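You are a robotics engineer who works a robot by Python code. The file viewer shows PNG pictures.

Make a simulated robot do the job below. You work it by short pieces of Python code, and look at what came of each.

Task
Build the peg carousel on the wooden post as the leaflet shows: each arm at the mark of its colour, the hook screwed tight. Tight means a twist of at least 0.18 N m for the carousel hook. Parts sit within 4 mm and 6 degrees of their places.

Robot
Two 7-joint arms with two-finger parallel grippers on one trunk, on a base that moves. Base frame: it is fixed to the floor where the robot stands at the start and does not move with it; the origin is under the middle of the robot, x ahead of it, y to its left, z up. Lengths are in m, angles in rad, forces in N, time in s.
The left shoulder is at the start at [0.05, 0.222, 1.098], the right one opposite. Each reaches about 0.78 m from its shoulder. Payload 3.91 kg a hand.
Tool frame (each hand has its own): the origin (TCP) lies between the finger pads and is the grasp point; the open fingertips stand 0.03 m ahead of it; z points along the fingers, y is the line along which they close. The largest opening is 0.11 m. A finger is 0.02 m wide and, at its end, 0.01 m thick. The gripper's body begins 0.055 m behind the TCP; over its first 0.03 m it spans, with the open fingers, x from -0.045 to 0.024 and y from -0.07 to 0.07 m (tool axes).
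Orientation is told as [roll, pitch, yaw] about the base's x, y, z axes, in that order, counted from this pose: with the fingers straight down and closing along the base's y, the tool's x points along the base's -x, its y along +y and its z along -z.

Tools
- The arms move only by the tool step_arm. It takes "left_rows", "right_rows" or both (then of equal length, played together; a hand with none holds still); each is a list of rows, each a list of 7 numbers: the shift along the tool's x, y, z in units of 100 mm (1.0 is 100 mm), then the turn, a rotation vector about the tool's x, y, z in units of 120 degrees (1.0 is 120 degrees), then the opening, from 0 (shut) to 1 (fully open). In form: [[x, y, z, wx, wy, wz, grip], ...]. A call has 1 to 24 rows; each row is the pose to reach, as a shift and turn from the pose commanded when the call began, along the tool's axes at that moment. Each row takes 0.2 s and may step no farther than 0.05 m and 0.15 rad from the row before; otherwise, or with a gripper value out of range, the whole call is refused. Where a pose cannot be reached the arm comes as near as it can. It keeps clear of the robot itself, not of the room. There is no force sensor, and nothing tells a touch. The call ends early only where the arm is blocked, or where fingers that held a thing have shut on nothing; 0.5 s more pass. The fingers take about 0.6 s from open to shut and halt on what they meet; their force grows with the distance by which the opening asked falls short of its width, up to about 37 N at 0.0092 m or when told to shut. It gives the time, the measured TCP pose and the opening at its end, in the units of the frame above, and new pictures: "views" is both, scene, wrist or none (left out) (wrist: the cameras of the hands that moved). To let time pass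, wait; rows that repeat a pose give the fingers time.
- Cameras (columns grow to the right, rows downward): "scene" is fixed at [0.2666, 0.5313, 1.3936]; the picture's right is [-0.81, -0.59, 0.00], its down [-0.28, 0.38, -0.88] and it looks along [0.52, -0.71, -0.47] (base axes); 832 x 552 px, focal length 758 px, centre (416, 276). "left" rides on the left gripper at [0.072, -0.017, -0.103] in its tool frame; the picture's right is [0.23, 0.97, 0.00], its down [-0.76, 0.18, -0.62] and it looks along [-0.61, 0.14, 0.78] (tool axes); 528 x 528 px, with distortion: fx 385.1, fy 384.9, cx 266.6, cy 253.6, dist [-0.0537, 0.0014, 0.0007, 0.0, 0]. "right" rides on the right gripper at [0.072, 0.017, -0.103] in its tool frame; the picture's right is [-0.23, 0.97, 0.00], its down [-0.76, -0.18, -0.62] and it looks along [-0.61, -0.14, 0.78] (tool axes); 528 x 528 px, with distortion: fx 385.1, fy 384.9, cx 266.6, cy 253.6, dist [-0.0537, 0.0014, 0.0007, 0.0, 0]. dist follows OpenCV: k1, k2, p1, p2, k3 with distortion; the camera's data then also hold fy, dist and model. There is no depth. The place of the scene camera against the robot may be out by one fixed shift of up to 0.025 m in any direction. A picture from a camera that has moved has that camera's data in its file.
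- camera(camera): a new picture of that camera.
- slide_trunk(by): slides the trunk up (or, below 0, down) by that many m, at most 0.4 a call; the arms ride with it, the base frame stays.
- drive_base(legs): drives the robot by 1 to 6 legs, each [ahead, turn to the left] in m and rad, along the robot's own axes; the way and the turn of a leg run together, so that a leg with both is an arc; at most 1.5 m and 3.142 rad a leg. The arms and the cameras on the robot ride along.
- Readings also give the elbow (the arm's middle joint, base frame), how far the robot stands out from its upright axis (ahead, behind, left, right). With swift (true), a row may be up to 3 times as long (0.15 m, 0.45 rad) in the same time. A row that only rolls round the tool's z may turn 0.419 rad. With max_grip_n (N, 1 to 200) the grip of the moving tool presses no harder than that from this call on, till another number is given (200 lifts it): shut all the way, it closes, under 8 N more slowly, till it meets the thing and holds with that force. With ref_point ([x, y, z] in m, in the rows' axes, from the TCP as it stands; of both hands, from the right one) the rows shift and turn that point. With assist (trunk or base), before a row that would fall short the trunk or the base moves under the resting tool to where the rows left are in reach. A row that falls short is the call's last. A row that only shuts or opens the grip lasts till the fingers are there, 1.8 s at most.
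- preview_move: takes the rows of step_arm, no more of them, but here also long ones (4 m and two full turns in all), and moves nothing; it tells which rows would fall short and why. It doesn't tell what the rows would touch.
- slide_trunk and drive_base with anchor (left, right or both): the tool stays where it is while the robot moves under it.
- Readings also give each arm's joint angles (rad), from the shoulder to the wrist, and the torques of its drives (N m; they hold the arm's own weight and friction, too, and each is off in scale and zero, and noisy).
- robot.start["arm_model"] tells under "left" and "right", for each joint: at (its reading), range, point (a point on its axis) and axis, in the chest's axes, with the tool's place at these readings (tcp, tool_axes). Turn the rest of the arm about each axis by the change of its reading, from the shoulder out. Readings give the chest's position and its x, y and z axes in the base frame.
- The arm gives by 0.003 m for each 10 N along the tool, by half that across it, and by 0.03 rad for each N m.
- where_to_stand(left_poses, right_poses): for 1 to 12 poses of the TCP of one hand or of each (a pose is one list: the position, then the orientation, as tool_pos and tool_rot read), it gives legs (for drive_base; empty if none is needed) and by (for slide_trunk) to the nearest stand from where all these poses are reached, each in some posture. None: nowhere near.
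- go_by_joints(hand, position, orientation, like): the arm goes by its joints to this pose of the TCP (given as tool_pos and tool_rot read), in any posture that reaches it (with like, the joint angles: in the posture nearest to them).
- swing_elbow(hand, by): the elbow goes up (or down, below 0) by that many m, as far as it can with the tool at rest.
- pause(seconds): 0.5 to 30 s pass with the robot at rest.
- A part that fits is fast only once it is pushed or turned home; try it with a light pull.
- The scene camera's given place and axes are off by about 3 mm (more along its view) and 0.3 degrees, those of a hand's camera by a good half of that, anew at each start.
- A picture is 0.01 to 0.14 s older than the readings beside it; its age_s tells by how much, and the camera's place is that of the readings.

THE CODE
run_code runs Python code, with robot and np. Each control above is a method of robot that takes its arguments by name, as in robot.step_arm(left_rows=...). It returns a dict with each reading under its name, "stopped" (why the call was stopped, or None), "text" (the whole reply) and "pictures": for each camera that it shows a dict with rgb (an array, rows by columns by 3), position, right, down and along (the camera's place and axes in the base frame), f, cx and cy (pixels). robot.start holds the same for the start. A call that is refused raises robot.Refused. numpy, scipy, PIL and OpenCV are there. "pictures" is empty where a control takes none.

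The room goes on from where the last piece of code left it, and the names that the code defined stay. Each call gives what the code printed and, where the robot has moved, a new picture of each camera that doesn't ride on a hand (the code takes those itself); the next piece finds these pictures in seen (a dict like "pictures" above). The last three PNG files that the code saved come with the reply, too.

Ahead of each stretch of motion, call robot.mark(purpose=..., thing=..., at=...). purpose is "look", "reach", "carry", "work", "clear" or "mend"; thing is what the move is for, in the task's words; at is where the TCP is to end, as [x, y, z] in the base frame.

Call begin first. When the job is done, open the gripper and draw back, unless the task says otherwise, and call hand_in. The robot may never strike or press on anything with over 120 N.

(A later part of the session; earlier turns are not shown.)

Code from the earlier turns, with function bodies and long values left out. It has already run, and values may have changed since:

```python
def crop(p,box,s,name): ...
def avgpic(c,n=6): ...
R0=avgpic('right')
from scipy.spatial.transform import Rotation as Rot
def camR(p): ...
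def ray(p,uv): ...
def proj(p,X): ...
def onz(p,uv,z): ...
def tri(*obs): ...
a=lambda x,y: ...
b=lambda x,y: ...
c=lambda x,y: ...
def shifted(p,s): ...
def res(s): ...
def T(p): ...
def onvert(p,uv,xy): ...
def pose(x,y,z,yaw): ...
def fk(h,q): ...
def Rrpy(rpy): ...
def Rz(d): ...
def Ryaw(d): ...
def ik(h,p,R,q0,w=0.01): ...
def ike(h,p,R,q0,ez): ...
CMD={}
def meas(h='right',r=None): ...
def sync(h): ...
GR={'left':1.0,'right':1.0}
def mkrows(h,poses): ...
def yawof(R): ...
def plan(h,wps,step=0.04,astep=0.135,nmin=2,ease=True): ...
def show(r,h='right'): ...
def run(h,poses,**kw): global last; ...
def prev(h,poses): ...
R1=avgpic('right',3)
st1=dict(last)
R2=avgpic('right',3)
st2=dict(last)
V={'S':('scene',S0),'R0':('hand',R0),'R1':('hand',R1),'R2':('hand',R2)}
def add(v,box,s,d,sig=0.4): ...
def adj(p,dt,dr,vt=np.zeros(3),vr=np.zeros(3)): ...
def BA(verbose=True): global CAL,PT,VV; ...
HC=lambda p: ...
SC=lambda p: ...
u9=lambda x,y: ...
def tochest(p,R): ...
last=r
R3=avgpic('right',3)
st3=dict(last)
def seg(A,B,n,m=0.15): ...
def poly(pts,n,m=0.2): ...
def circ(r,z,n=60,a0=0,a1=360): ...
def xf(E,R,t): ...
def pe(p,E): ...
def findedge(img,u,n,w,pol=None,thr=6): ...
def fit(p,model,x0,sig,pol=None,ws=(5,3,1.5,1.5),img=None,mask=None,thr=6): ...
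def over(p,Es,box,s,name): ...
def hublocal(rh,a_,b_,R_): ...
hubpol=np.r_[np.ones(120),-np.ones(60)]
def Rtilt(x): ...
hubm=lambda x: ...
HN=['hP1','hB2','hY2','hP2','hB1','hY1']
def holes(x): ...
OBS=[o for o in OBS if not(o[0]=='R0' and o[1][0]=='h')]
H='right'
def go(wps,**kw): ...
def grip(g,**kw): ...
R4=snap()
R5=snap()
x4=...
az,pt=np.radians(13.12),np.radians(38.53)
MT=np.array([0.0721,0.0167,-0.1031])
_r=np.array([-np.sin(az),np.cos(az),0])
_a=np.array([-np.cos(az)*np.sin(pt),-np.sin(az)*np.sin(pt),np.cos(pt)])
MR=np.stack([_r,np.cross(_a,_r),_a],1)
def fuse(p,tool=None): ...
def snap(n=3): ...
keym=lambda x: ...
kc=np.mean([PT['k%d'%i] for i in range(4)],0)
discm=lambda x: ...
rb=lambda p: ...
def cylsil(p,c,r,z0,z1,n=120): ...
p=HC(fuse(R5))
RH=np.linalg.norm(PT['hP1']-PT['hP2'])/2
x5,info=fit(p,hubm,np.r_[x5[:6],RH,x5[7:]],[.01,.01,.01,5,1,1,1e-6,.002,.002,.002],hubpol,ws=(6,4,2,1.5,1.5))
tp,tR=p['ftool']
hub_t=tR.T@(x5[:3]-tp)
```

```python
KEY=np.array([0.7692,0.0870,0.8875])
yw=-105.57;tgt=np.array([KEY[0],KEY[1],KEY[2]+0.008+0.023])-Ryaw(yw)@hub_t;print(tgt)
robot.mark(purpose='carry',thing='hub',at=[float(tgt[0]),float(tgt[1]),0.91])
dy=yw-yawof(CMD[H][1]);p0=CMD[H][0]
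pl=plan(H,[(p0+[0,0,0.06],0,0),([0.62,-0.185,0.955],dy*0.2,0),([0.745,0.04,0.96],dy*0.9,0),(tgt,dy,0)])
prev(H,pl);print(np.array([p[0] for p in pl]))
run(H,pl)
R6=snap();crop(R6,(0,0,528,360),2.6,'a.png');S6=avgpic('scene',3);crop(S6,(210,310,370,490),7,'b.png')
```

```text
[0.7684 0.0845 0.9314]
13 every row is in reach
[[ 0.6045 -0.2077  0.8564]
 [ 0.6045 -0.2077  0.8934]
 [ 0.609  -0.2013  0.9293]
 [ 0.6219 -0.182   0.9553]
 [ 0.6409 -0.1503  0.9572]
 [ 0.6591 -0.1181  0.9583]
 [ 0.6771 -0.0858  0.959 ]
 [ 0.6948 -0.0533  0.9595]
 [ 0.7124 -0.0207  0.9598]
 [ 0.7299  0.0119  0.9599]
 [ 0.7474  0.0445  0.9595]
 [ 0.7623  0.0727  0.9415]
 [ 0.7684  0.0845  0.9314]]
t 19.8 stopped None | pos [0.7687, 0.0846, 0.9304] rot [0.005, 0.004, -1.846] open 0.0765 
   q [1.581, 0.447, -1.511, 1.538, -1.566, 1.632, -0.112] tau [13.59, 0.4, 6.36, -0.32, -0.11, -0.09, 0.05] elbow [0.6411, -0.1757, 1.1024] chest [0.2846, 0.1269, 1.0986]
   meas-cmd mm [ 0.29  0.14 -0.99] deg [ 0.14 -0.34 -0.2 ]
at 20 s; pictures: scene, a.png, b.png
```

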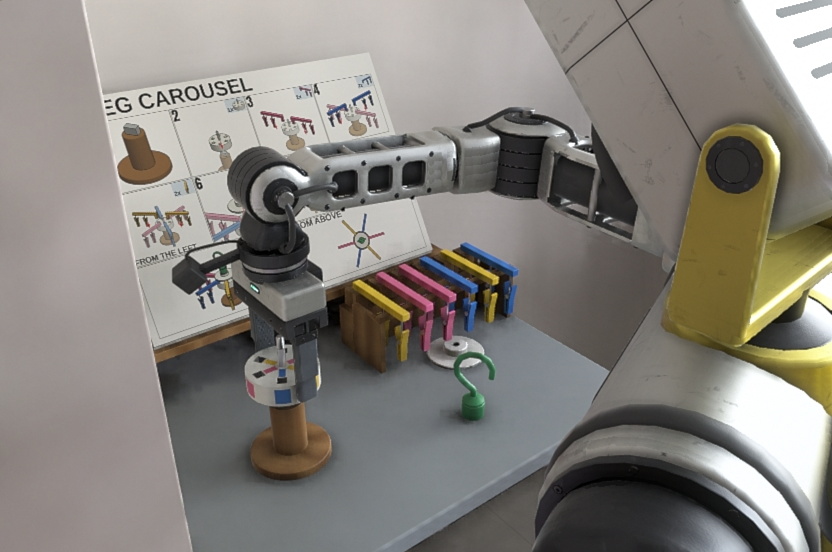

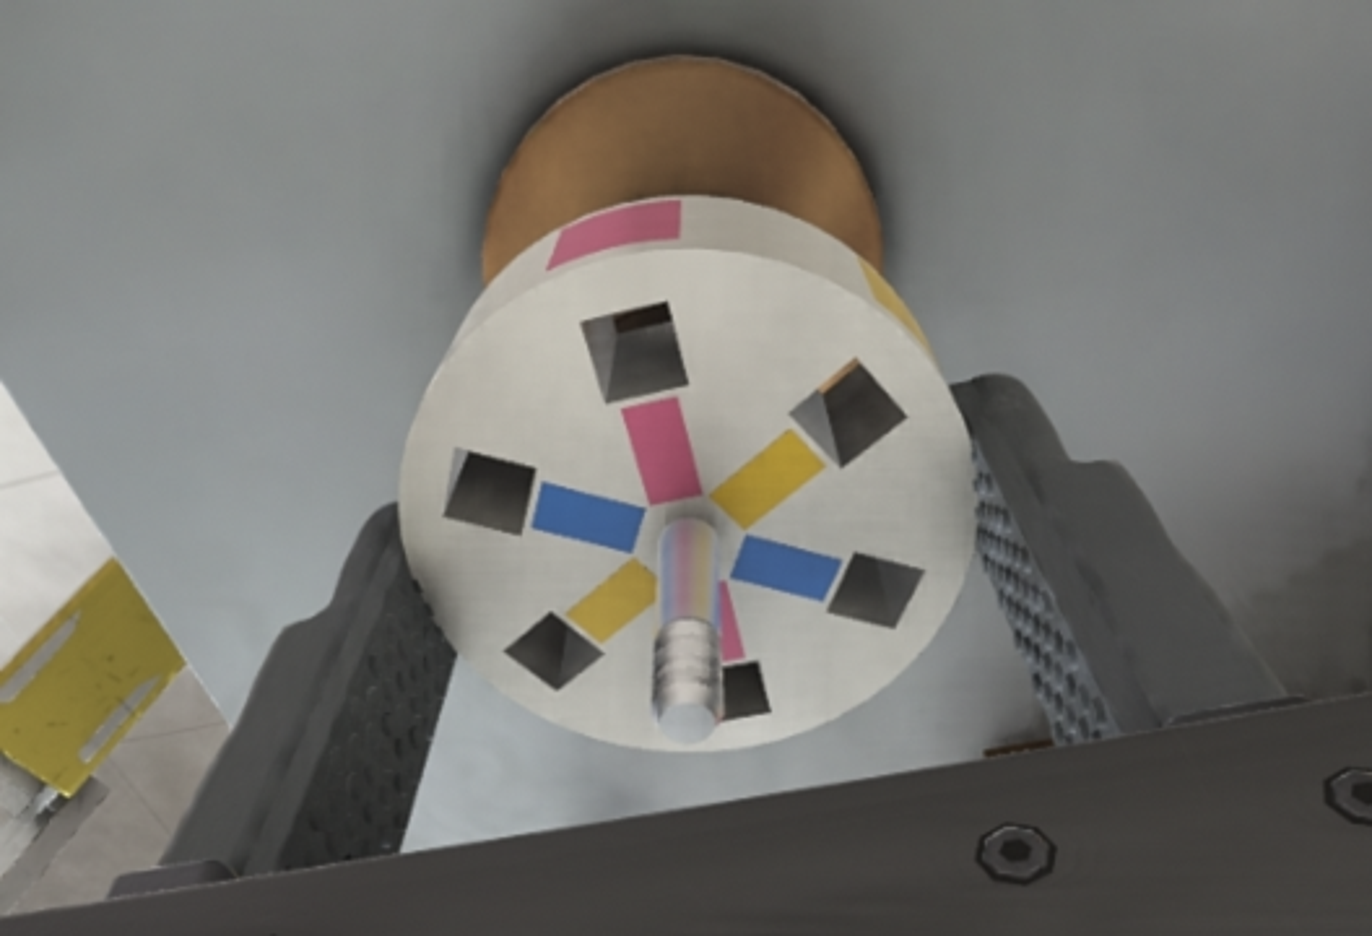

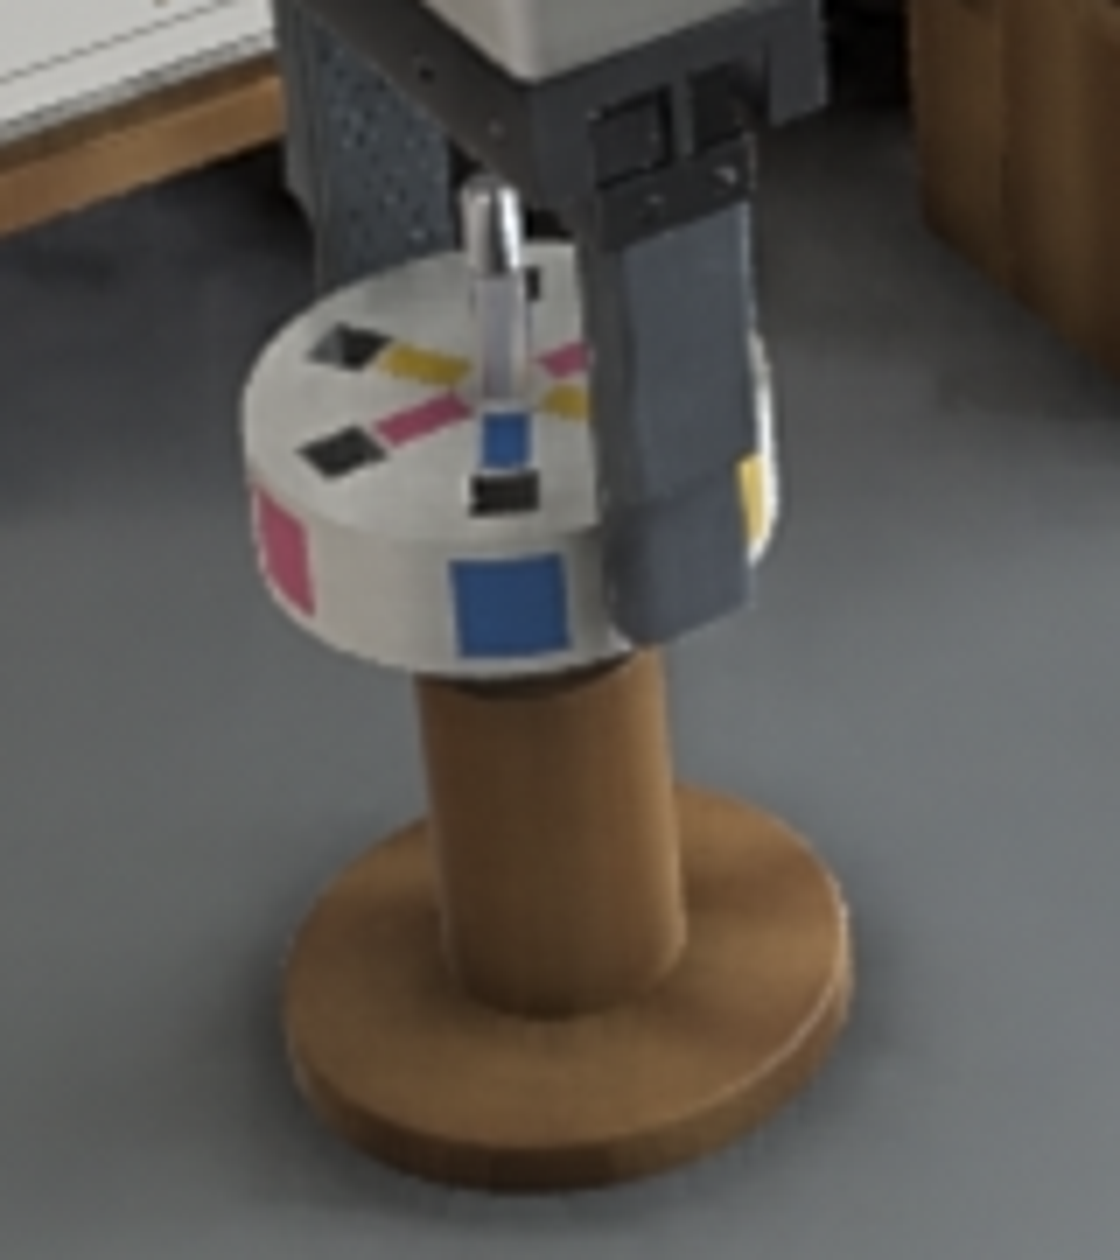

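```python
p=HC(R6);tp,tR=p['ftool'];print('tool',tp,tp-CMD[H][0],np.degrees(Rot.from_matrix(tR@CMD[H][1].T).as_rotvec()))
x6,info=fit(p,hubm,np.r_[tp+tR@hub_t,74.5,0,0,RH,x5[7:]],[.01,.01,.01,5,1,1,1e-6,.002,.002,.002],hubpol,ws=(4,2,1.5,1.5));print(x6,info,tR.T@(x6[:3]-tp))
def footfit(p,mask,z=0.8095,sr=1e-6,c0=None):
    c0=KEY if c0 is None else c0
    fc=cylsil(p,c0,.045,0,0)
    def m(x):
        E=discm(x);E[fc,2]-=0.009;return E
    x,i=fit(p,m,[c0[0],c0[1],z,0.0445],[.003,.003,1e-6,sr],-np.ones(120),ws=(4,2,1.5),img=rb(p),mask=mask,thr=3);return x,i,m(x)
for sr in (1e-6,0.002):
    xx,i,E=footfit(p,lambda u:u[:,1]<100,sr=sr);print(xx,i)
over(p,[E,hubm(x6)],(140,0,400,300),4.5,'a.png')
ps_=SC(S6);m_=lambda u:u[:,0]<210+580/7
xs,info=fit(ps_,hubm,x6,[.01,.01,1e-6,5,.01,.01,1e-6,.002,.002,.0001],hubpol,ws=(2,1.5,1.5),mask=m_);print('scene',xs,info)
fr=onz(ps_,(210+520/7,310+537/7),x6[2]);print(fr,onvert(ps_,(210+528/7,310+680/7),fr))
```

```text
tool [0.769  0.0843 0.9309] [ 0.0006 -0.0002 -0.0004] [ 0.1435 -0.2614 -0.1439]
[ 0.7698  0.0869  0.9181 74.3672  0.1078 -0.2952  0.0274  0.0053  0.0053  0.0389] {'n': 157, 'N': 180, 'rms': 0.117} [0.0027 0.0001 0.0128]
[0.7688 0.0873 0.8095 0.0445] {'n': 54, 'N': 120, 'rms': 0.184}
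[0.7687 0.0872 0.8095 0.0446] {'n': 54, 'N': 120, 'rms': 0.132}
scene [ 0.77    0.0871  0.9181 74.588   0.107  -0.2965  0.0274  0.0049  0.005   0.0391] {'n': 93, 'N': 180, 'rms': 0.128}
[0.7413 0.1129 0.9181] [0.7419 0.1136 0.8924]
at 20 s; pictures: a.png
```

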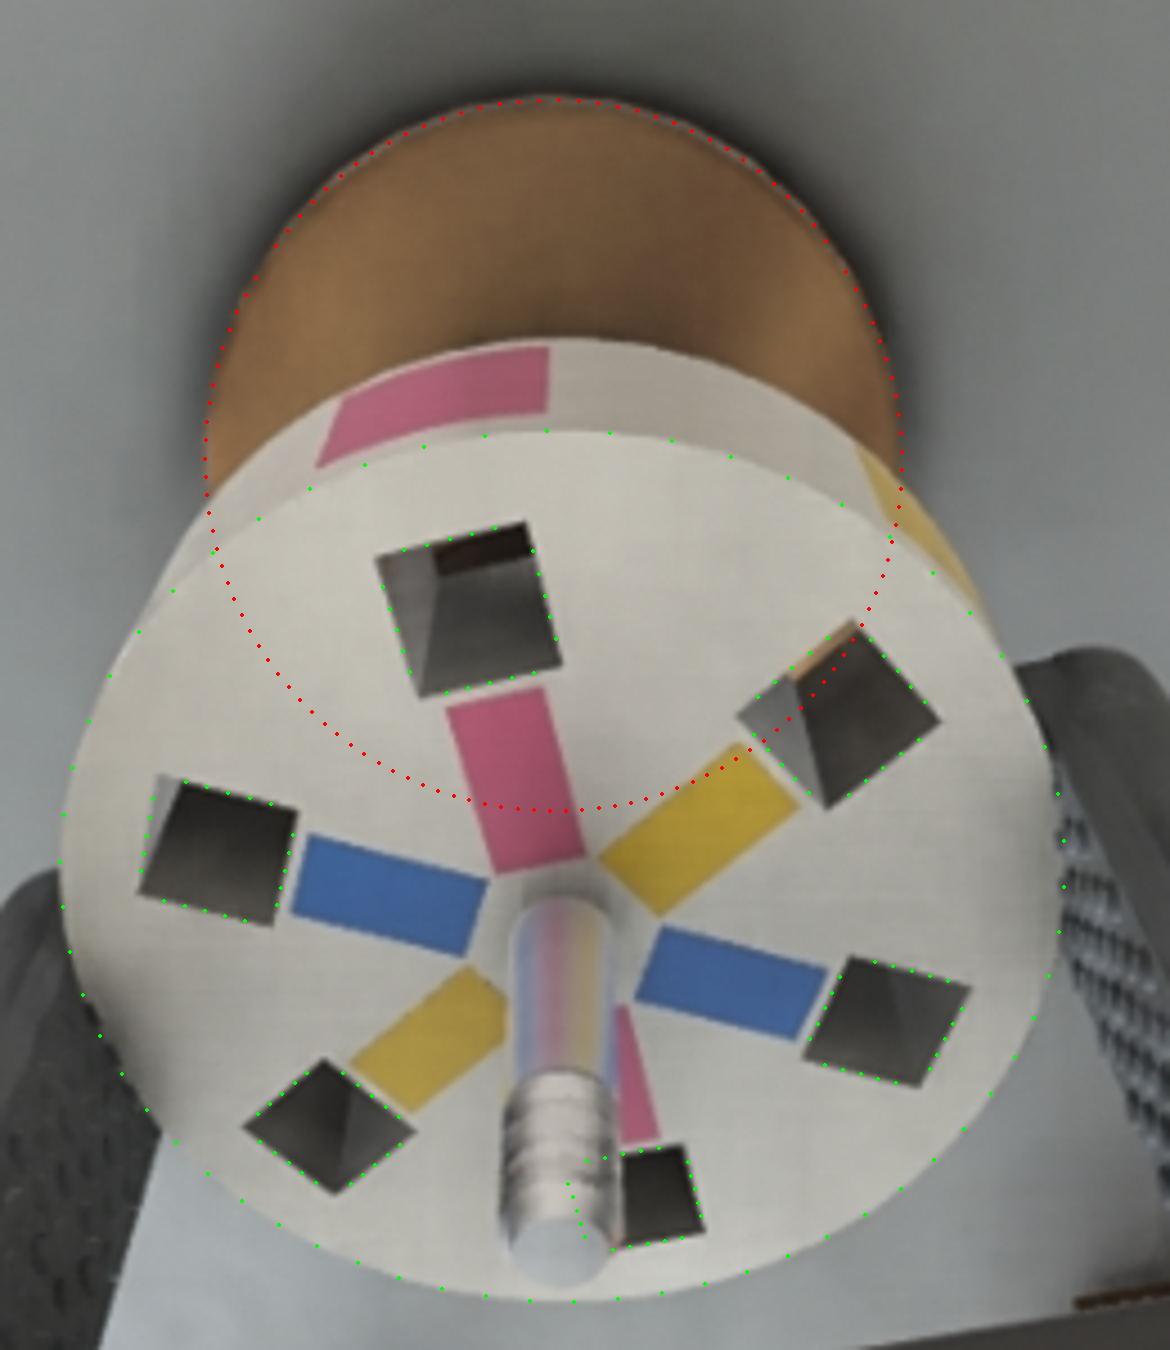

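```python
def rel(d,dyaw=0,g=None,n=2,rv=(0,0),**kw):
    p0,R0_=CMD[H];g1=GR[H] if g is None else g;g0=GR[H]
    return run(H,[(p0+np.array(d)*t,Rot.from_rotvec(np.radians([rv[0],rv[1],dyaw])*t).as_matrix()@R0_,g0+(g1-g0)*t) for t in np.arange(1,n+1)/n],**kw)
def hubcheck():
    global Rl
    Rl=snap();p=HC(Rl);tp,tR=p['ftool'];print('tool',tp,((tp-CMD[H][0])*1000).round(2),np.degrees(Rot.from_matrix(tR@CMD[H][1].T).as_rotvec()).round(2))
    x,info=fit(p,hubm,np.r_[tp+tR@hub_t,74.5,0,0,RH,x5[7:]],[.01,.01,.01,5,1,1,1e-6,.002,.002,.002],hubpol,ws=(4,2,1.5,1.5));print('hub',x[:6],info,'in tool',(tR.T@(x[:3]-tp)*1000).round(2))
    xx,i,E=footfit(p,lambda u:u[:,1]<100);print('foot',xx,i,'foot-hub mm',((xx[:2]-x[:2])*1000).round(2))
    Sl=avgpic('scene',3)
    xs,info=fit(SC(Sl),hubm,np.r_[0.7689,0.0874,x[2:]],[1e-4,1e-4,.01,5,.01,.01,1e-6,.002,.002,.0001],hubpol,ws=(3,1.5,1.5),mask=m_);print('scene',xs[:4],info)
    crop(Sl,(210,310,370,490),6,'b.png');return x,xx
rel([-0.0011,0.0003,-0.003],0.1,rv=(-0.1,0.25))
hubcheck()
```

```text
t 20.5 stopped None | pos [0.7671, 0.0856, 0.9289] rot [-0.002, -0.002, -1.843] open 0.0765 
   q [1.58, 0.445, -1.515, 1.538, -1.564, 1.635, -0.11] tau [13.76, 0.56, 6.31, -0.29, -0.11, -0.05, 0.04] elbow [0.644, -0.1728, 1.1032] chest [0.2846, 0.1269, 1.0986]
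   meas-cmd mm [-0.21  0.84  0.51] deg [ 0.02 -0.11 -0.13]
tool [0.7673 0.0848 0.9298] [-0.03  0.01  1.39] [-0.02 -0.07 -0.15]
hub [ 0.768   0.0873  0.9169 74.4547 -0.1623  0.1616] {'n': 159, 'N': 180, 'rms': 0.115} in tool [ 2.68  0.07 12.87]
foot [0.7686 0.0878 0.8095 0.0445] {'n': 56, 'N': 120, 'rms': 0.254} foot-hub mm [0.54 0.52]
scene [ 0.7629  0.0914  0.9209 74.6337] {'n': 100, 'N': 180, 'rms': 0.109}
at 21 s; pictures: scene, b.png
```

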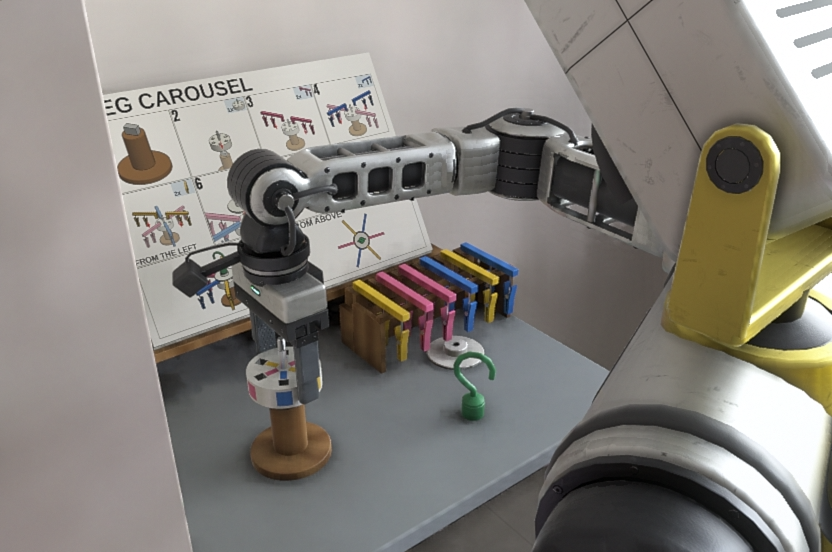

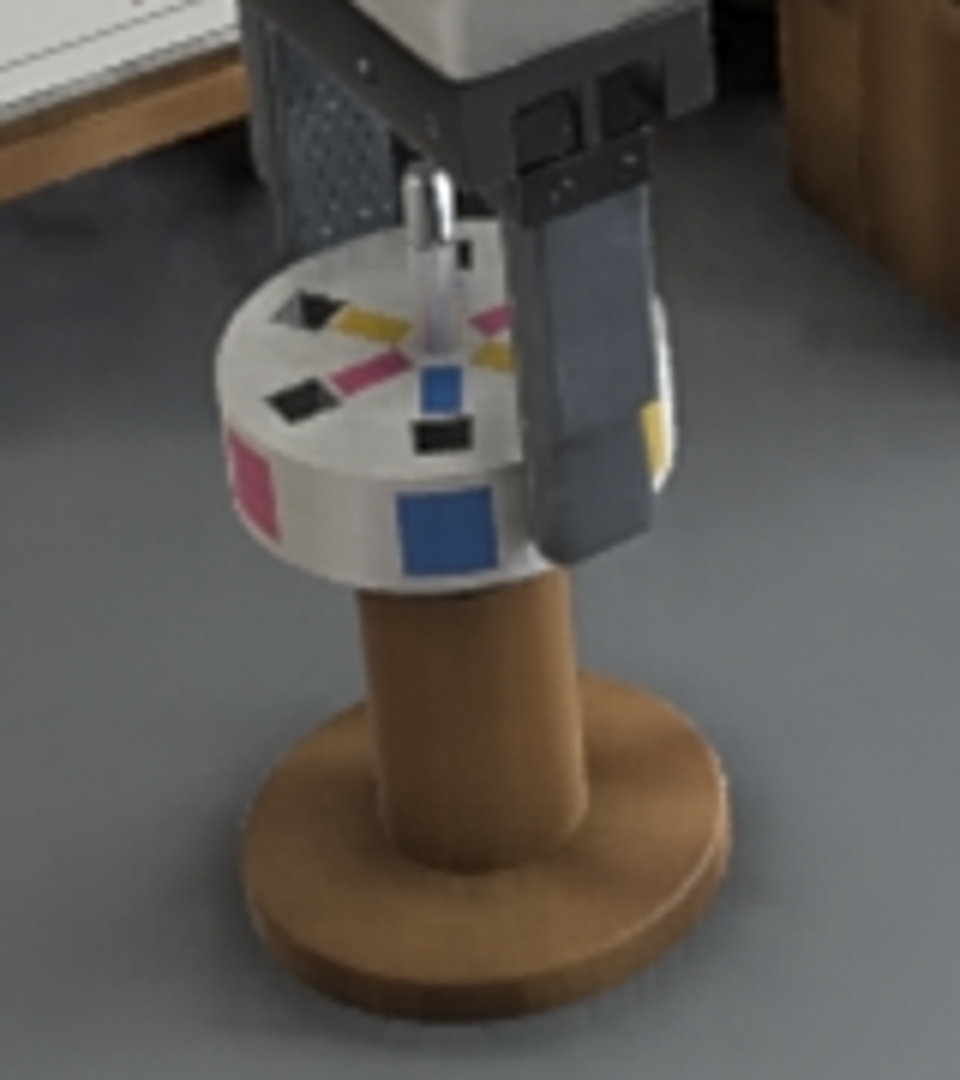

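```python
def jac(h,q):
    p0,R0_,_=fk(h,q);J=np.zeros((6,7))
    for i in range(7):
        d=np.zeros(7);d[i]=1e-5;p1,R1_,_=fk(h,np.array(q)+d);J[:3,i]=(p1-p0)/1e-5;J[3:,i]=Rot.from_matrix(R1_@R0_.T).as_rotvec()/1e-5
    A=np.array(last['chest axes']).T;return np.vstack([A@J[:3],A@J[3:]])
def tau(): return np.array(last['right_joint torques'])
def force(t0):
    """force that the hand exerts, base axes"""
    J=jac(H,last['right_joint angles']);w=1/np.array([.35,.35,.2,.2,.1,.1,.04])
    A=np.vstack([J.T*w[:,None],np.diag([.01,.01,.01,3,3,3])]);return np.linalg.lstsq(A,np.r_[(tau()-t0)*w,np.zeros(6)],rcond=None)[0].round(2)
def hubcheck():
    global Rl
    Rl=snap();p=HC(Rl);tp,tR=p['ftool'];print('tool',tp,((tp-CMD[H][0])*1000).round(2),np.degrees(Rot.from_matrix(tR@CMD[H][1].T).as_rotvec()).round(2))
    x,info=fit(p,hubm,np.r_[tp+tR@hub_t,74.5,0,0,RH,x5[7:]],[.01,.01,.01,5,1,1,1e-6,.002,.002,.002],hubpol,ws=(4,2,1.5,1.5));print('hub',x[:6],info,'in tool',(tR.T@(x[:3]-tp)*1000).round(2))
    xx,i,E=footfit(p,lambda u:u[:,1]<100);print('foot',xx,i,'foot-hub mm',((xx[:2]-x[:2])*1000).round(2))
    Sl=avgpic('scene',3)
    xs,info=fit(SC(Sl),hubm,x,[.01,.01,.01,5,.01,.01,1e-6,.002,.002,.0001],hubpol,ws=(3,1.5,1.5),mask=m_);print('scene',onvert(SC(Sl),proj(SC(Sl),xs[:3])[0],[0.7689,0.0874]),info)
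    crop(Sl,(210,310,370,490),6,'b.png');return x,xx
print(list(robot.camera(camera='scene').keys()))
t0=tau()
rel([0.0003,0.0003,-0.009],n=3);print(force(t0))
hubcheck()
```

```text
['stopped', 'text', 'taken', 'pictures']
t 21.4 stopped None | pos [0.7684, 0.0852, 0.9184] rot [-0.004, -0.002, -1.845] open 0.0765 
   q [1.562, 0.447, -1.524, 1.538, -1.578, 1.616, -0.112] tau [13.76, 0.31, 5.89, -0.77, -0.12, 0.39, -0.04] elbow [0.6409, -0.171, 1.0973] chest [0.2848, 0.1271, 1.0986]
   meas-cmd mm [ 0.79  0.14 -0.99] deg [ 0.05  0.   -0.24]
[ 1.47  0.13  0.12 -0.41  0.39  0.08]
tool [0.7683 0.0845 0.9191] [ 0.71 -0.57 -0.28] [ 0.03 -0.03 -0.2 ]
hub [ 0.7691  0.087   0.9062 74.4079 -0.1138  0.2039] {'n': 163, 'N': 180, 'rms': 0.119} in tool [ 2.69  0.07 12.86]
foot [0.7689 0.0873 0.8095 0.0445] {'n': 52, 'N': 120, 'rms': 0.257} foot-hub mm [-0.16  0.29]
scene [0.7686 0.0871 0.9063] {'n': 98, 'N': 180, 'rms': 0.121}
at 21 s; pictures: scene, b.png
```

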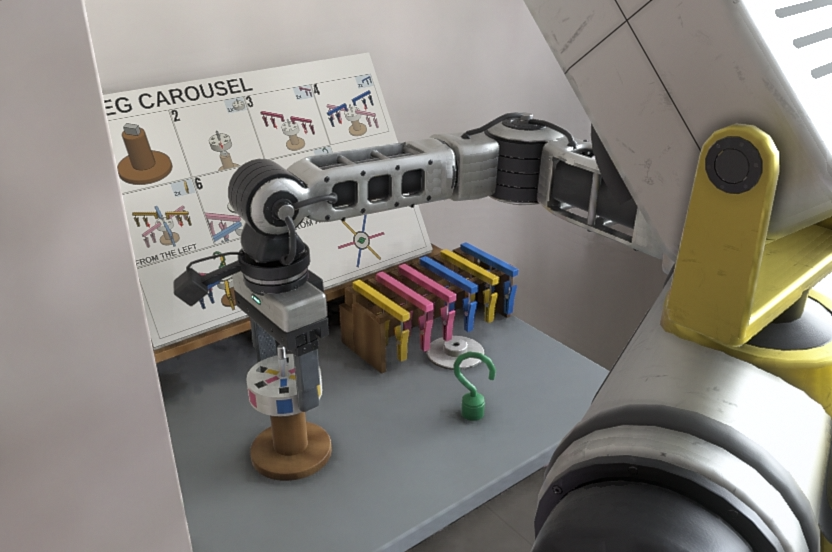

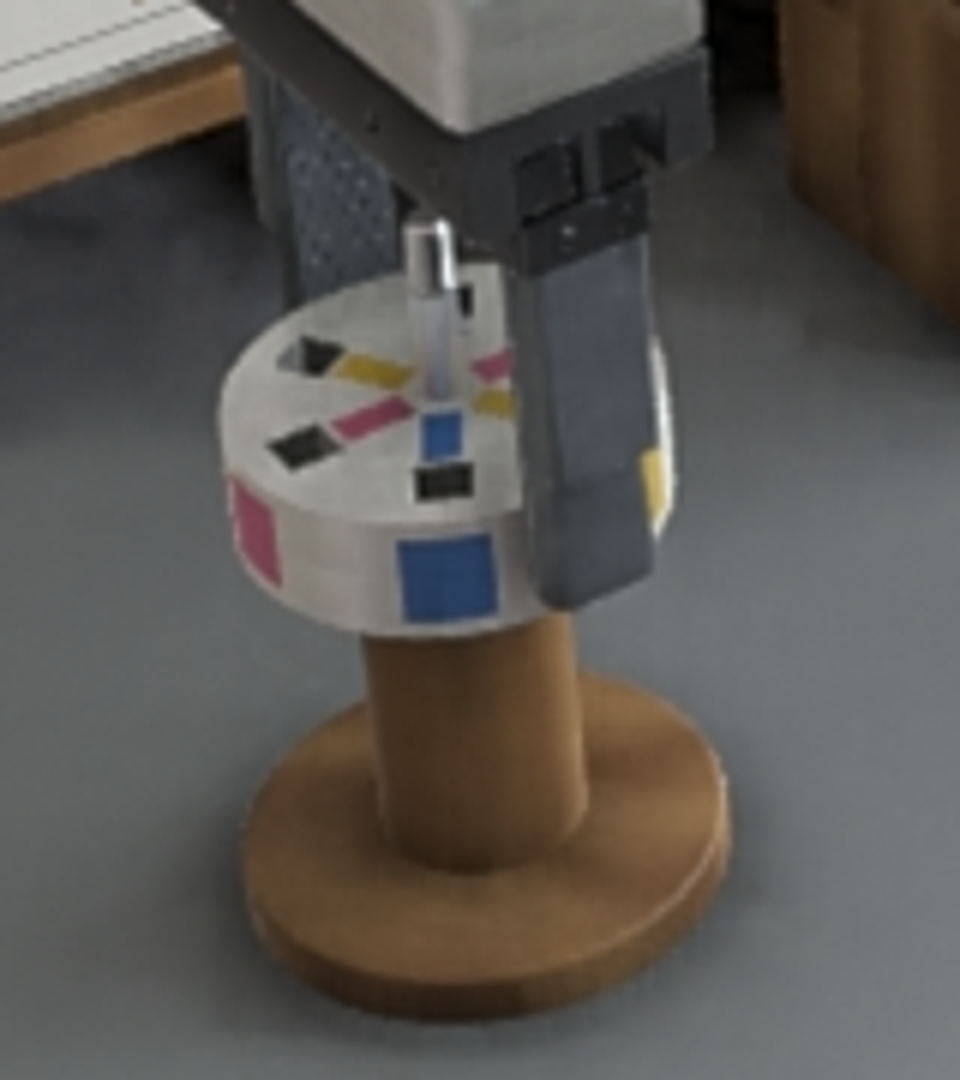

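```python
robot.mark(purpose='work',thing='hub, pressed home on the post',at=[0.768,0.085,0.911])
rel([0,0,-0.013],n=3);print(force(t0))
hubcheck()
```

```text
t 22.3 stopped None | pos [0.7681, 0.0848, 0.9108] rot [-0.002, -0.001, -1.845] open 0.0765 
   q [1.548, 0.447, -1.531, 1.536, -1.59, 1.6, -0.112] tau [10.17, -0.47, 3.94, -0.83, -0.18, -0.16, -0.03] elbow [0.6424, -0.175, 1.0936] chest [0.2822, 0.1254, 1.0969]
   meas-cmd mm [ 0.49 -0.26  4.41] deg [ 0.08 -0.12 -0.24]
[ 2.74  2.66 -8.39 -0.38  0.39  0.07]
tool [0.7681 0.0836 0.9115] [ 0.44 -1.45  5.07] [ 0.1  -0.08 -0.23]
hub [ 0.7688  0.0862  0.8986 74.3808 -0.0605  0.1298] {'n': 163, 'N': 180, 'rms': 0.119} in tool [ 2.67  0.07 12.88]
foot [0.7687 0.0864 0.8095 0.0445] {'n': 49, 'N': 120, 'rms': 0.334} foot-hub mm [-0.09  0.23]
scene [0.7685 0.0869 0.8984] {'n': 102, 'N': 180, 'rms': 0.121}
at 22 s; pictures: scene, b.png
```

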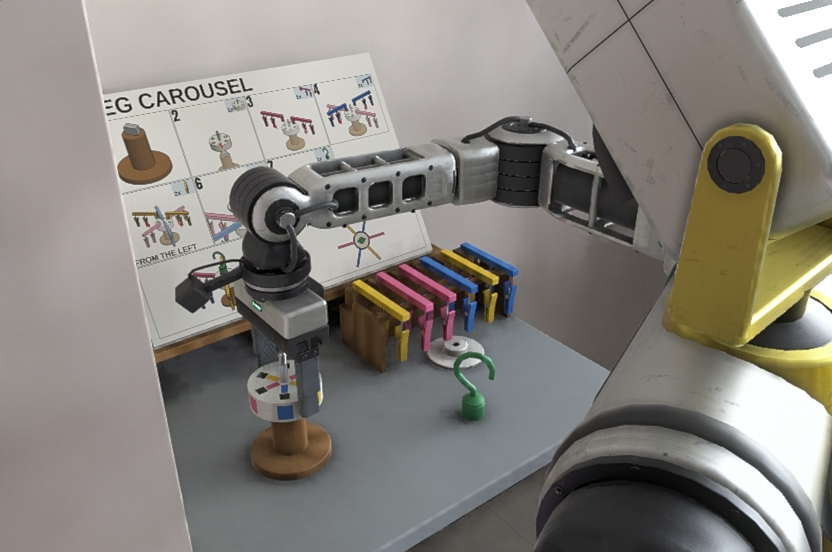

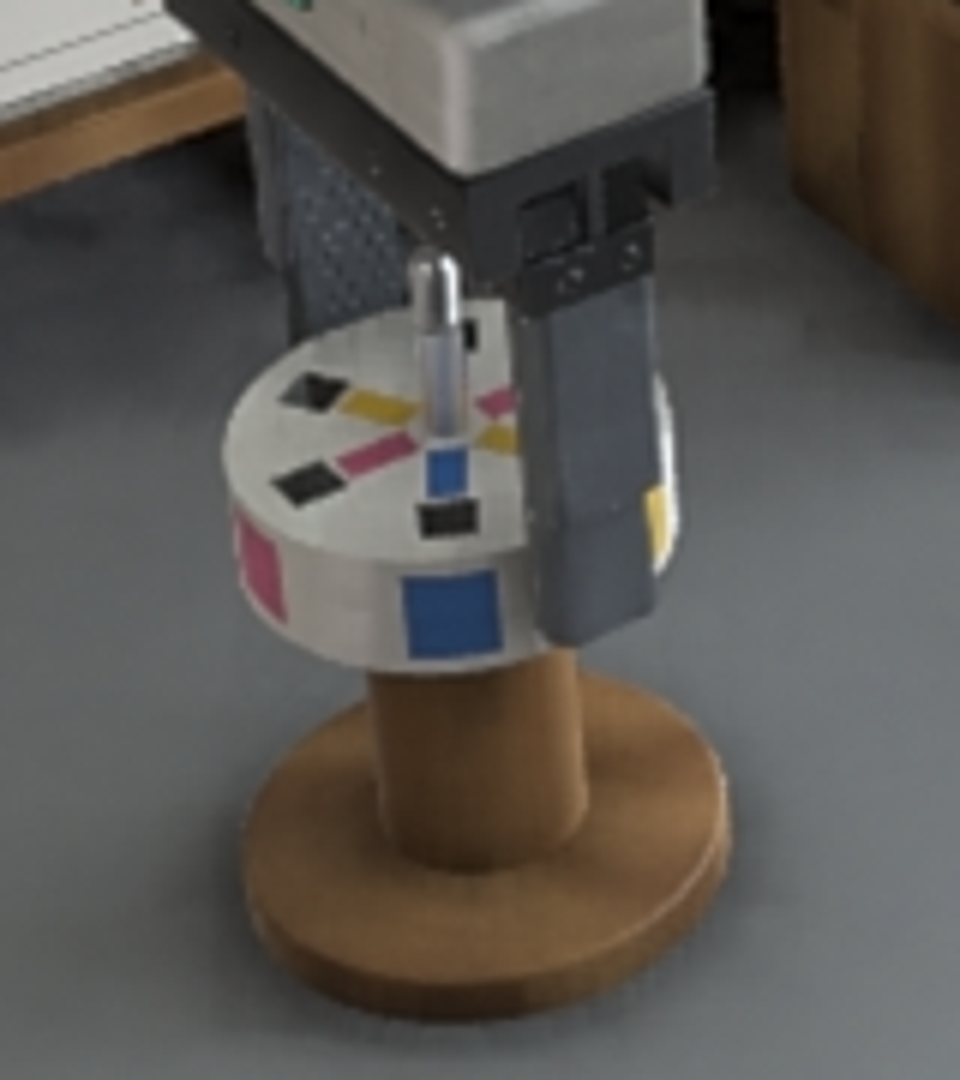

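```python
rel([0,0,-0.006],n=2);print(force(t0));hubcheck()
robot.mark(purpose='work',thing='hub, light pull to check the fit',at=[0.768,0.085,0.914])
rel([0,0,0.0135],n=3);print(force(t0));hubcheck()
```

```text
t 23.1 stopped None | pos [0.768, 0.0848, 0.9107] rot [0.002, 0.001, -1.845] open 0.0765 
   q [1.546, 0.445, -1.529, 1.534, -1.592, 1.6, -0.113] tau [4.61, -0.97, 0.32, -0.78, -0.41, -0.83, -0.03] elbow [0.6424, -0.175, 1.0936] chest [0.2821, 0.1272, 1.0992]
   meas-cmd mm [ 0.39 -0.26 10.31] deg [ 0.12 -0.38 -0.24]
[  3.69   4.75 -22.32  -0.24   0.13   0.07]
tool [0.7681 0.0836 0.9114] [ 0.45 -1.46 10.99] [ 0.14 -0.26 -0.23]
hub [ 0.7689  0.0862  0.8985 74.374  -0.005  -0.0244] {'n': 163, 'N': 180, 'rms': 0.116} in tool [ 2.68  0.07 12.87]
foot [0.7689 0.0863 0.8095 0.0445] {'n': 50, 'N': 120, 'rms': 0.372} foot-hub mm [0.   0.13]
scene [0.7685 0.087  0.8983] {'n': 101, 'N': 180, 'rms': 0.124}
t 24.1 stopped None | pos [0.768, 0.0843, 0.9136] rot [-0.004, -0.002, -1.843] open 0.0765 
   q [1.552, 0.447, -1.527, 1.536, -1.585, 1.609, -0.113] tau [14.31, 1.25, 6.23, -0.67, -0.24, 0.32, 0.01] elbow [0.643, -0.1758, 1.0936] chest [0.2845, 0.1261, 1.0977]
   meas-cmd mm [ 0.39 -0.76 -0.29] deg [ 0.05  0.   -0.13]
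[ 0.59 -1.68  1.08 -0.08  0.11  0.03]
tool [0.7687 0.0839 0.9138] [ 1.05 -1.18 -0.04] [ 0.04 -0.03 -0.14]
hub [ 0.7694  0.0864  0.901  74.4676 -0.0978  0.188 ] {'n': 163, 'N': 180, 'rms': 0.117} in tool [ 2.68  0.07 12.86]
foot [0.769  0.0869 0.8095 0.0445] {'n': 51, 'N': 120, 'rms': 0.359} foot-hub mm [-0.39  0.43]
scene [0.7688 0.0873 0.9013] {'n': 99, 'N': 180, 'rms': 0.105}
at 24 s; pictures: scene, b.png
```

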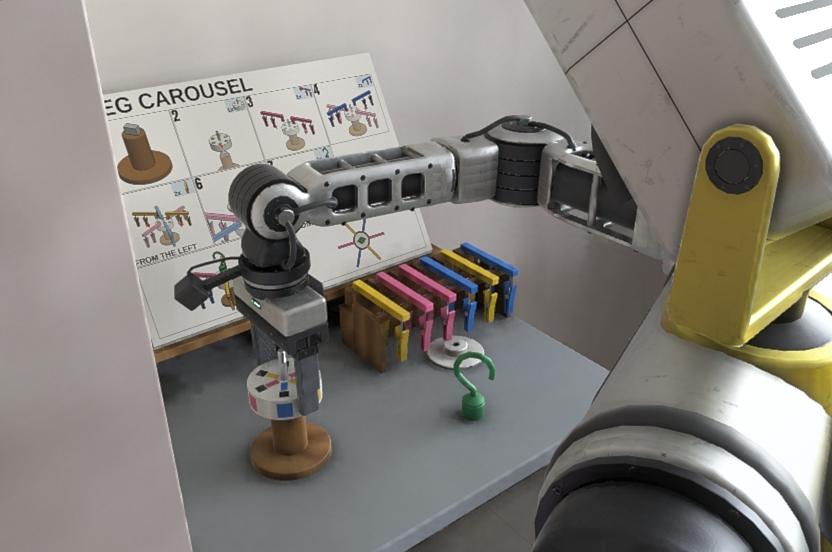

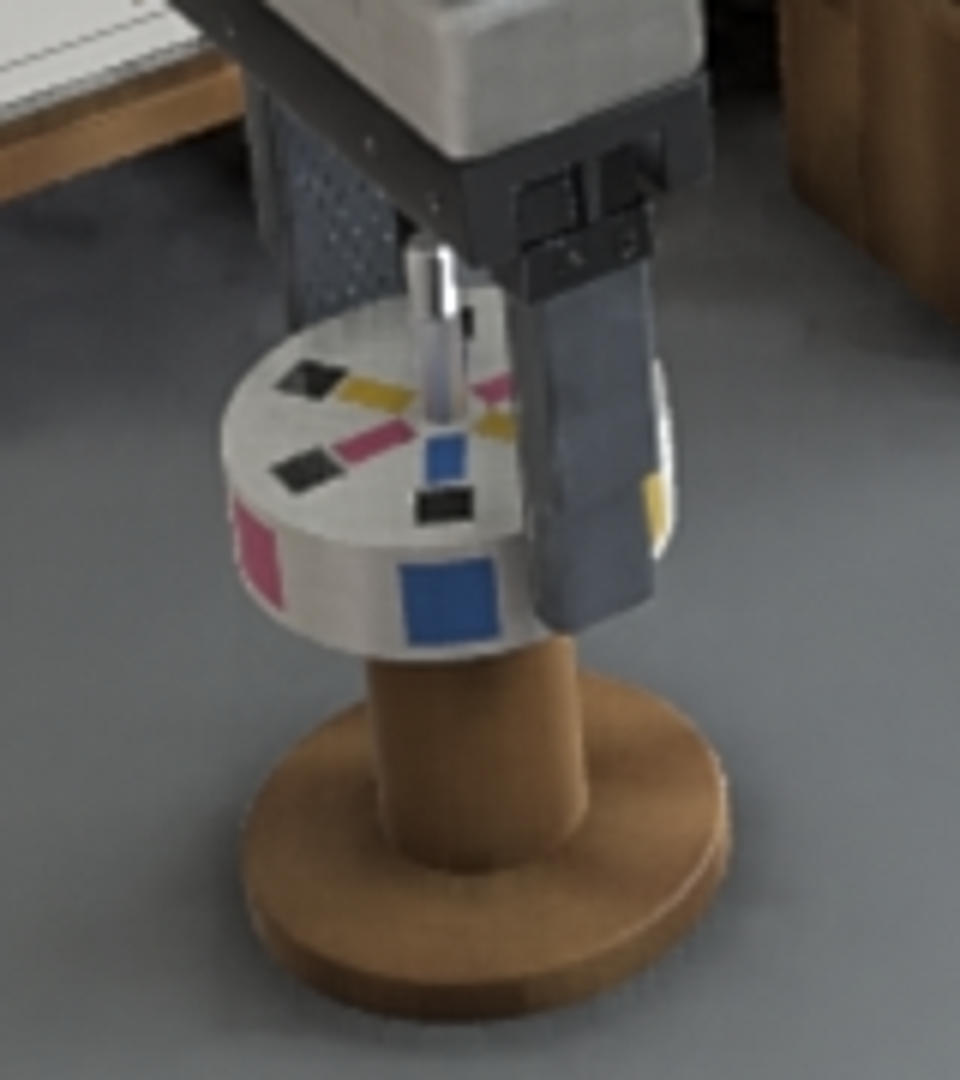

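```python
# hub thickness from scene picture S6 and hand picture R6; post shoulder from S1, R1, R2
ps_=SC(S6)
xs,info=fit(ps_,hubm,x6,[.01,.01,1e-6,5,.01,.01,1e-6,.002,.002,.0001],hubpol,ws=(2,1.5,1.5),mask=m_)
arc=lambda c,r,a0,a1:(lambda x:xf(circ(r,0,30,a0,a1),np.eye(3),np.array([c[0],c[1],x[0]])))
zb,i=fit(ps_,arc(xs,0.039,100,160),[0.893],[.01],ws=(2,1.5));zt_,i2=fit(ps_,arc(xs,0.039,100,150),[0.918],[.01],ws=(1.5,1.2),thr=2);print('scene hub',xs[2],zt_,zb,i,i2)
zb,i=fit(HC(R6),arc(x6,x6[9],30,100),[0.893],[.01],ws=(2,1.5),img=R6['rgb'][...,2]);print('hand hub',x6[2],zb,i)
pm=lambda x:xf(circ(x[3],0,60),np.eye(3),x[:3])
for v,c_ in (('R1',(0.7693,0.0871)),('R2',(0.7695,0.0869)),('S',(0.7689,0.0874))):
    xx,i=fit(VV[v],pm,[*c_,0.8735,0.0182],[1e-7,1e-7,.01,.003],ws=(2,1.5,1.2),thr=3);print(v,xx,i)
over(VV['S'],[pm(xx)],(250,370,330,440),14,'a.png')
```

```text
scene hub 0.9180990388849327 [0.9182] [0.8938] {'n': 30, 'N': 30, 'rms': 0.118} {'n': 28, 'N': 30, 'rms': 0.122}
hand hub 0.9180990366194901 [0.8935] {'n': 30, 'N': 30, 'rms': 0.115}
R1 [0.7693 0.0871 0.8744 0.0183] {'n': 48, 'N': 60, 'rms': 0.212}
R2 [0.7695 0.0869 0.8746 0.0184] {'n': 53, 'N': 60, 'rms': 0.091}
S [0.7689 0.0874 0.8745 0.0181] {'n': 47, 'N': 60, 'rms': 0.213}
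at 24 s; pictures: a.png
```

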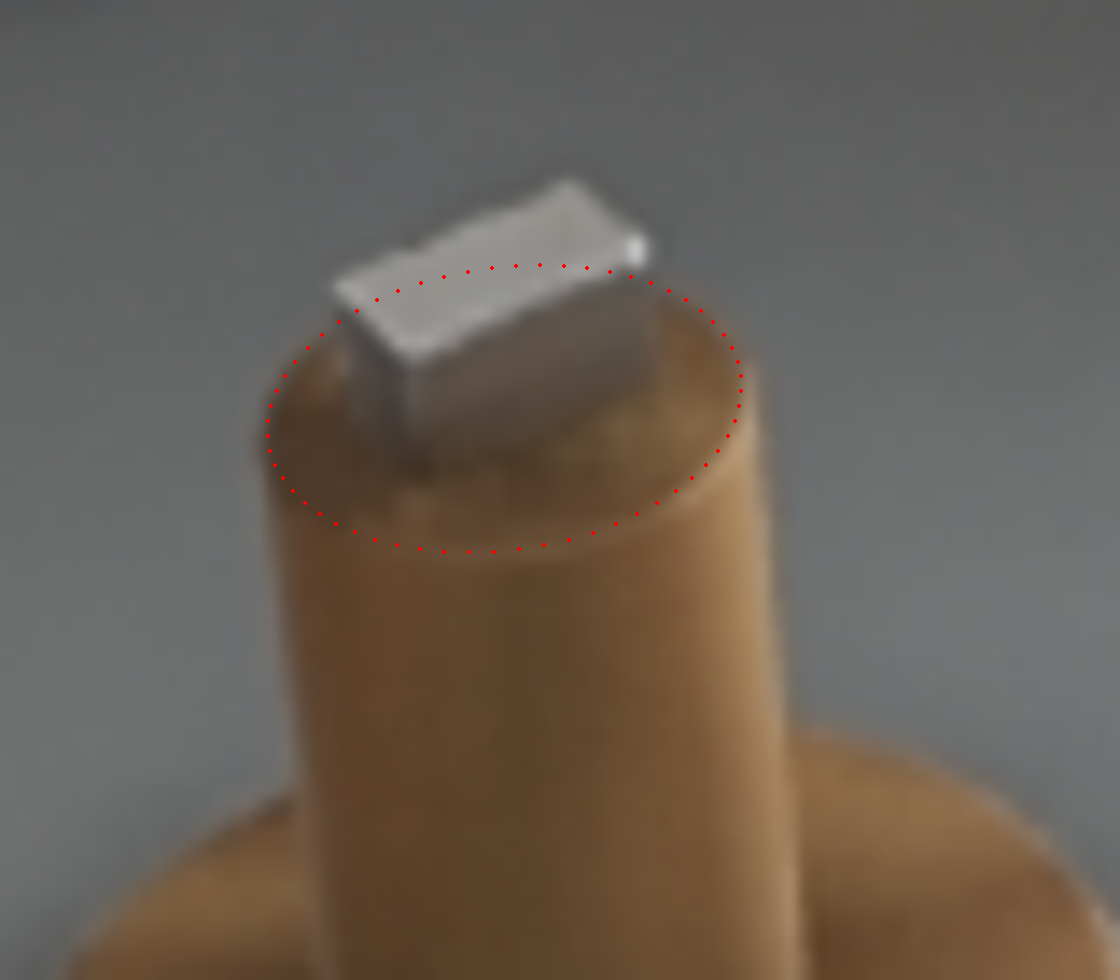

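```python
robot.mark(purpose='work',thing='hub, lifted clear and pressed home again',at=[0.768,0.085,0.911])
rel([-0.0002,0.0002,0.013],n=2);x,xx=hubcheck()
d=xx[:2]-x[:2]
if np.linalg.norm(d)<0.0012:
    rel([d[0]*0.5,d[1]*0.5,-0.0150],n=4);print(force(t0));hubcheck()
```

```text
t 24.8 stopped None | pos [0.7673, 0.0859, 0.9273] rot [-0.002, -0.004, -1.845] open 0.0765 
   q [1.574, 0.445, -1.513, 1.534, -1.567, 1.634, -0.112] tau [14.14, -0.35, 6.42, -0.52, 0.0, 0.03, 0.03] elbow [0.6425, -0.1759, 1.0987] chest [0.2845, 0.1259, 1.0979]
   meas-cmd mm [-0.11  0.64  0.41] deg [-0.09 -0.08 -0.24]
tool [0.7683 0.0845 0.928 ] [ 0.87 -0.77  1.11] [-0.07 -0.09 -0.18]
hub [ 0.769   0.087   0.9151 74.4174 -0.2089  0.1421] {'n': 160, 'N': 180, 'rms': 0.114} in tool [ 2.67  0.07 12.87]
foot [0.7687 0.0878 0.8095 0.0445] {'n': 55, 'N': 120, 'rms': 0.235} foot-hub mm [-0.3   0.75]
scene [0.7685 0.0869 0.9154] {'n': 101, 'N': 180, 'rms': 0.107}
t 26.1 stopped None | pos [0.7668, 0.0844, 0.9121] rot [0.0, -0.004, -1.845] open 0.0765 
   q [1.55, 0.443, -1.527, 1.538, -1.592, 1.607, -0.106] tau [13.3, -0.61, 6.38, -0.31, 0.28, -0.03, -0.06] elbow [0.6443, -0.1712, 1.0925] chest [0.2846, 0.1258, 1.0979]
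   meas-cmd mm [-0.46 -1.23  0.21] deg [-0.12 -0.19 -0.24]
[ 0.7   2.15 -0.02 -0.25  0.47  0.09]
tool [0.7675 0.0844 0.9118] [ 0.26 -1.19 -0.12] [-0.14 -0.16 -0.24]
hub [ 0.7683  0.087   0.8989 74.3598 -0.2887  0.0668] {'n': 162, 'N': 180, 'rms': 0.114} in tool [ 2.69  0.08 12.85]
foot [0.7684 0.0865 0.8095 0.0445] {'n': 46, 'N': 120, 'rms': 0.351} foot-hub mm [ 0.14 -0.45]
scene [0.7689 0.0874 0.8991] {'n': 97, 'N': 180, 'rms': 0.115}
at 26 s; pictures: scene, b.png
```

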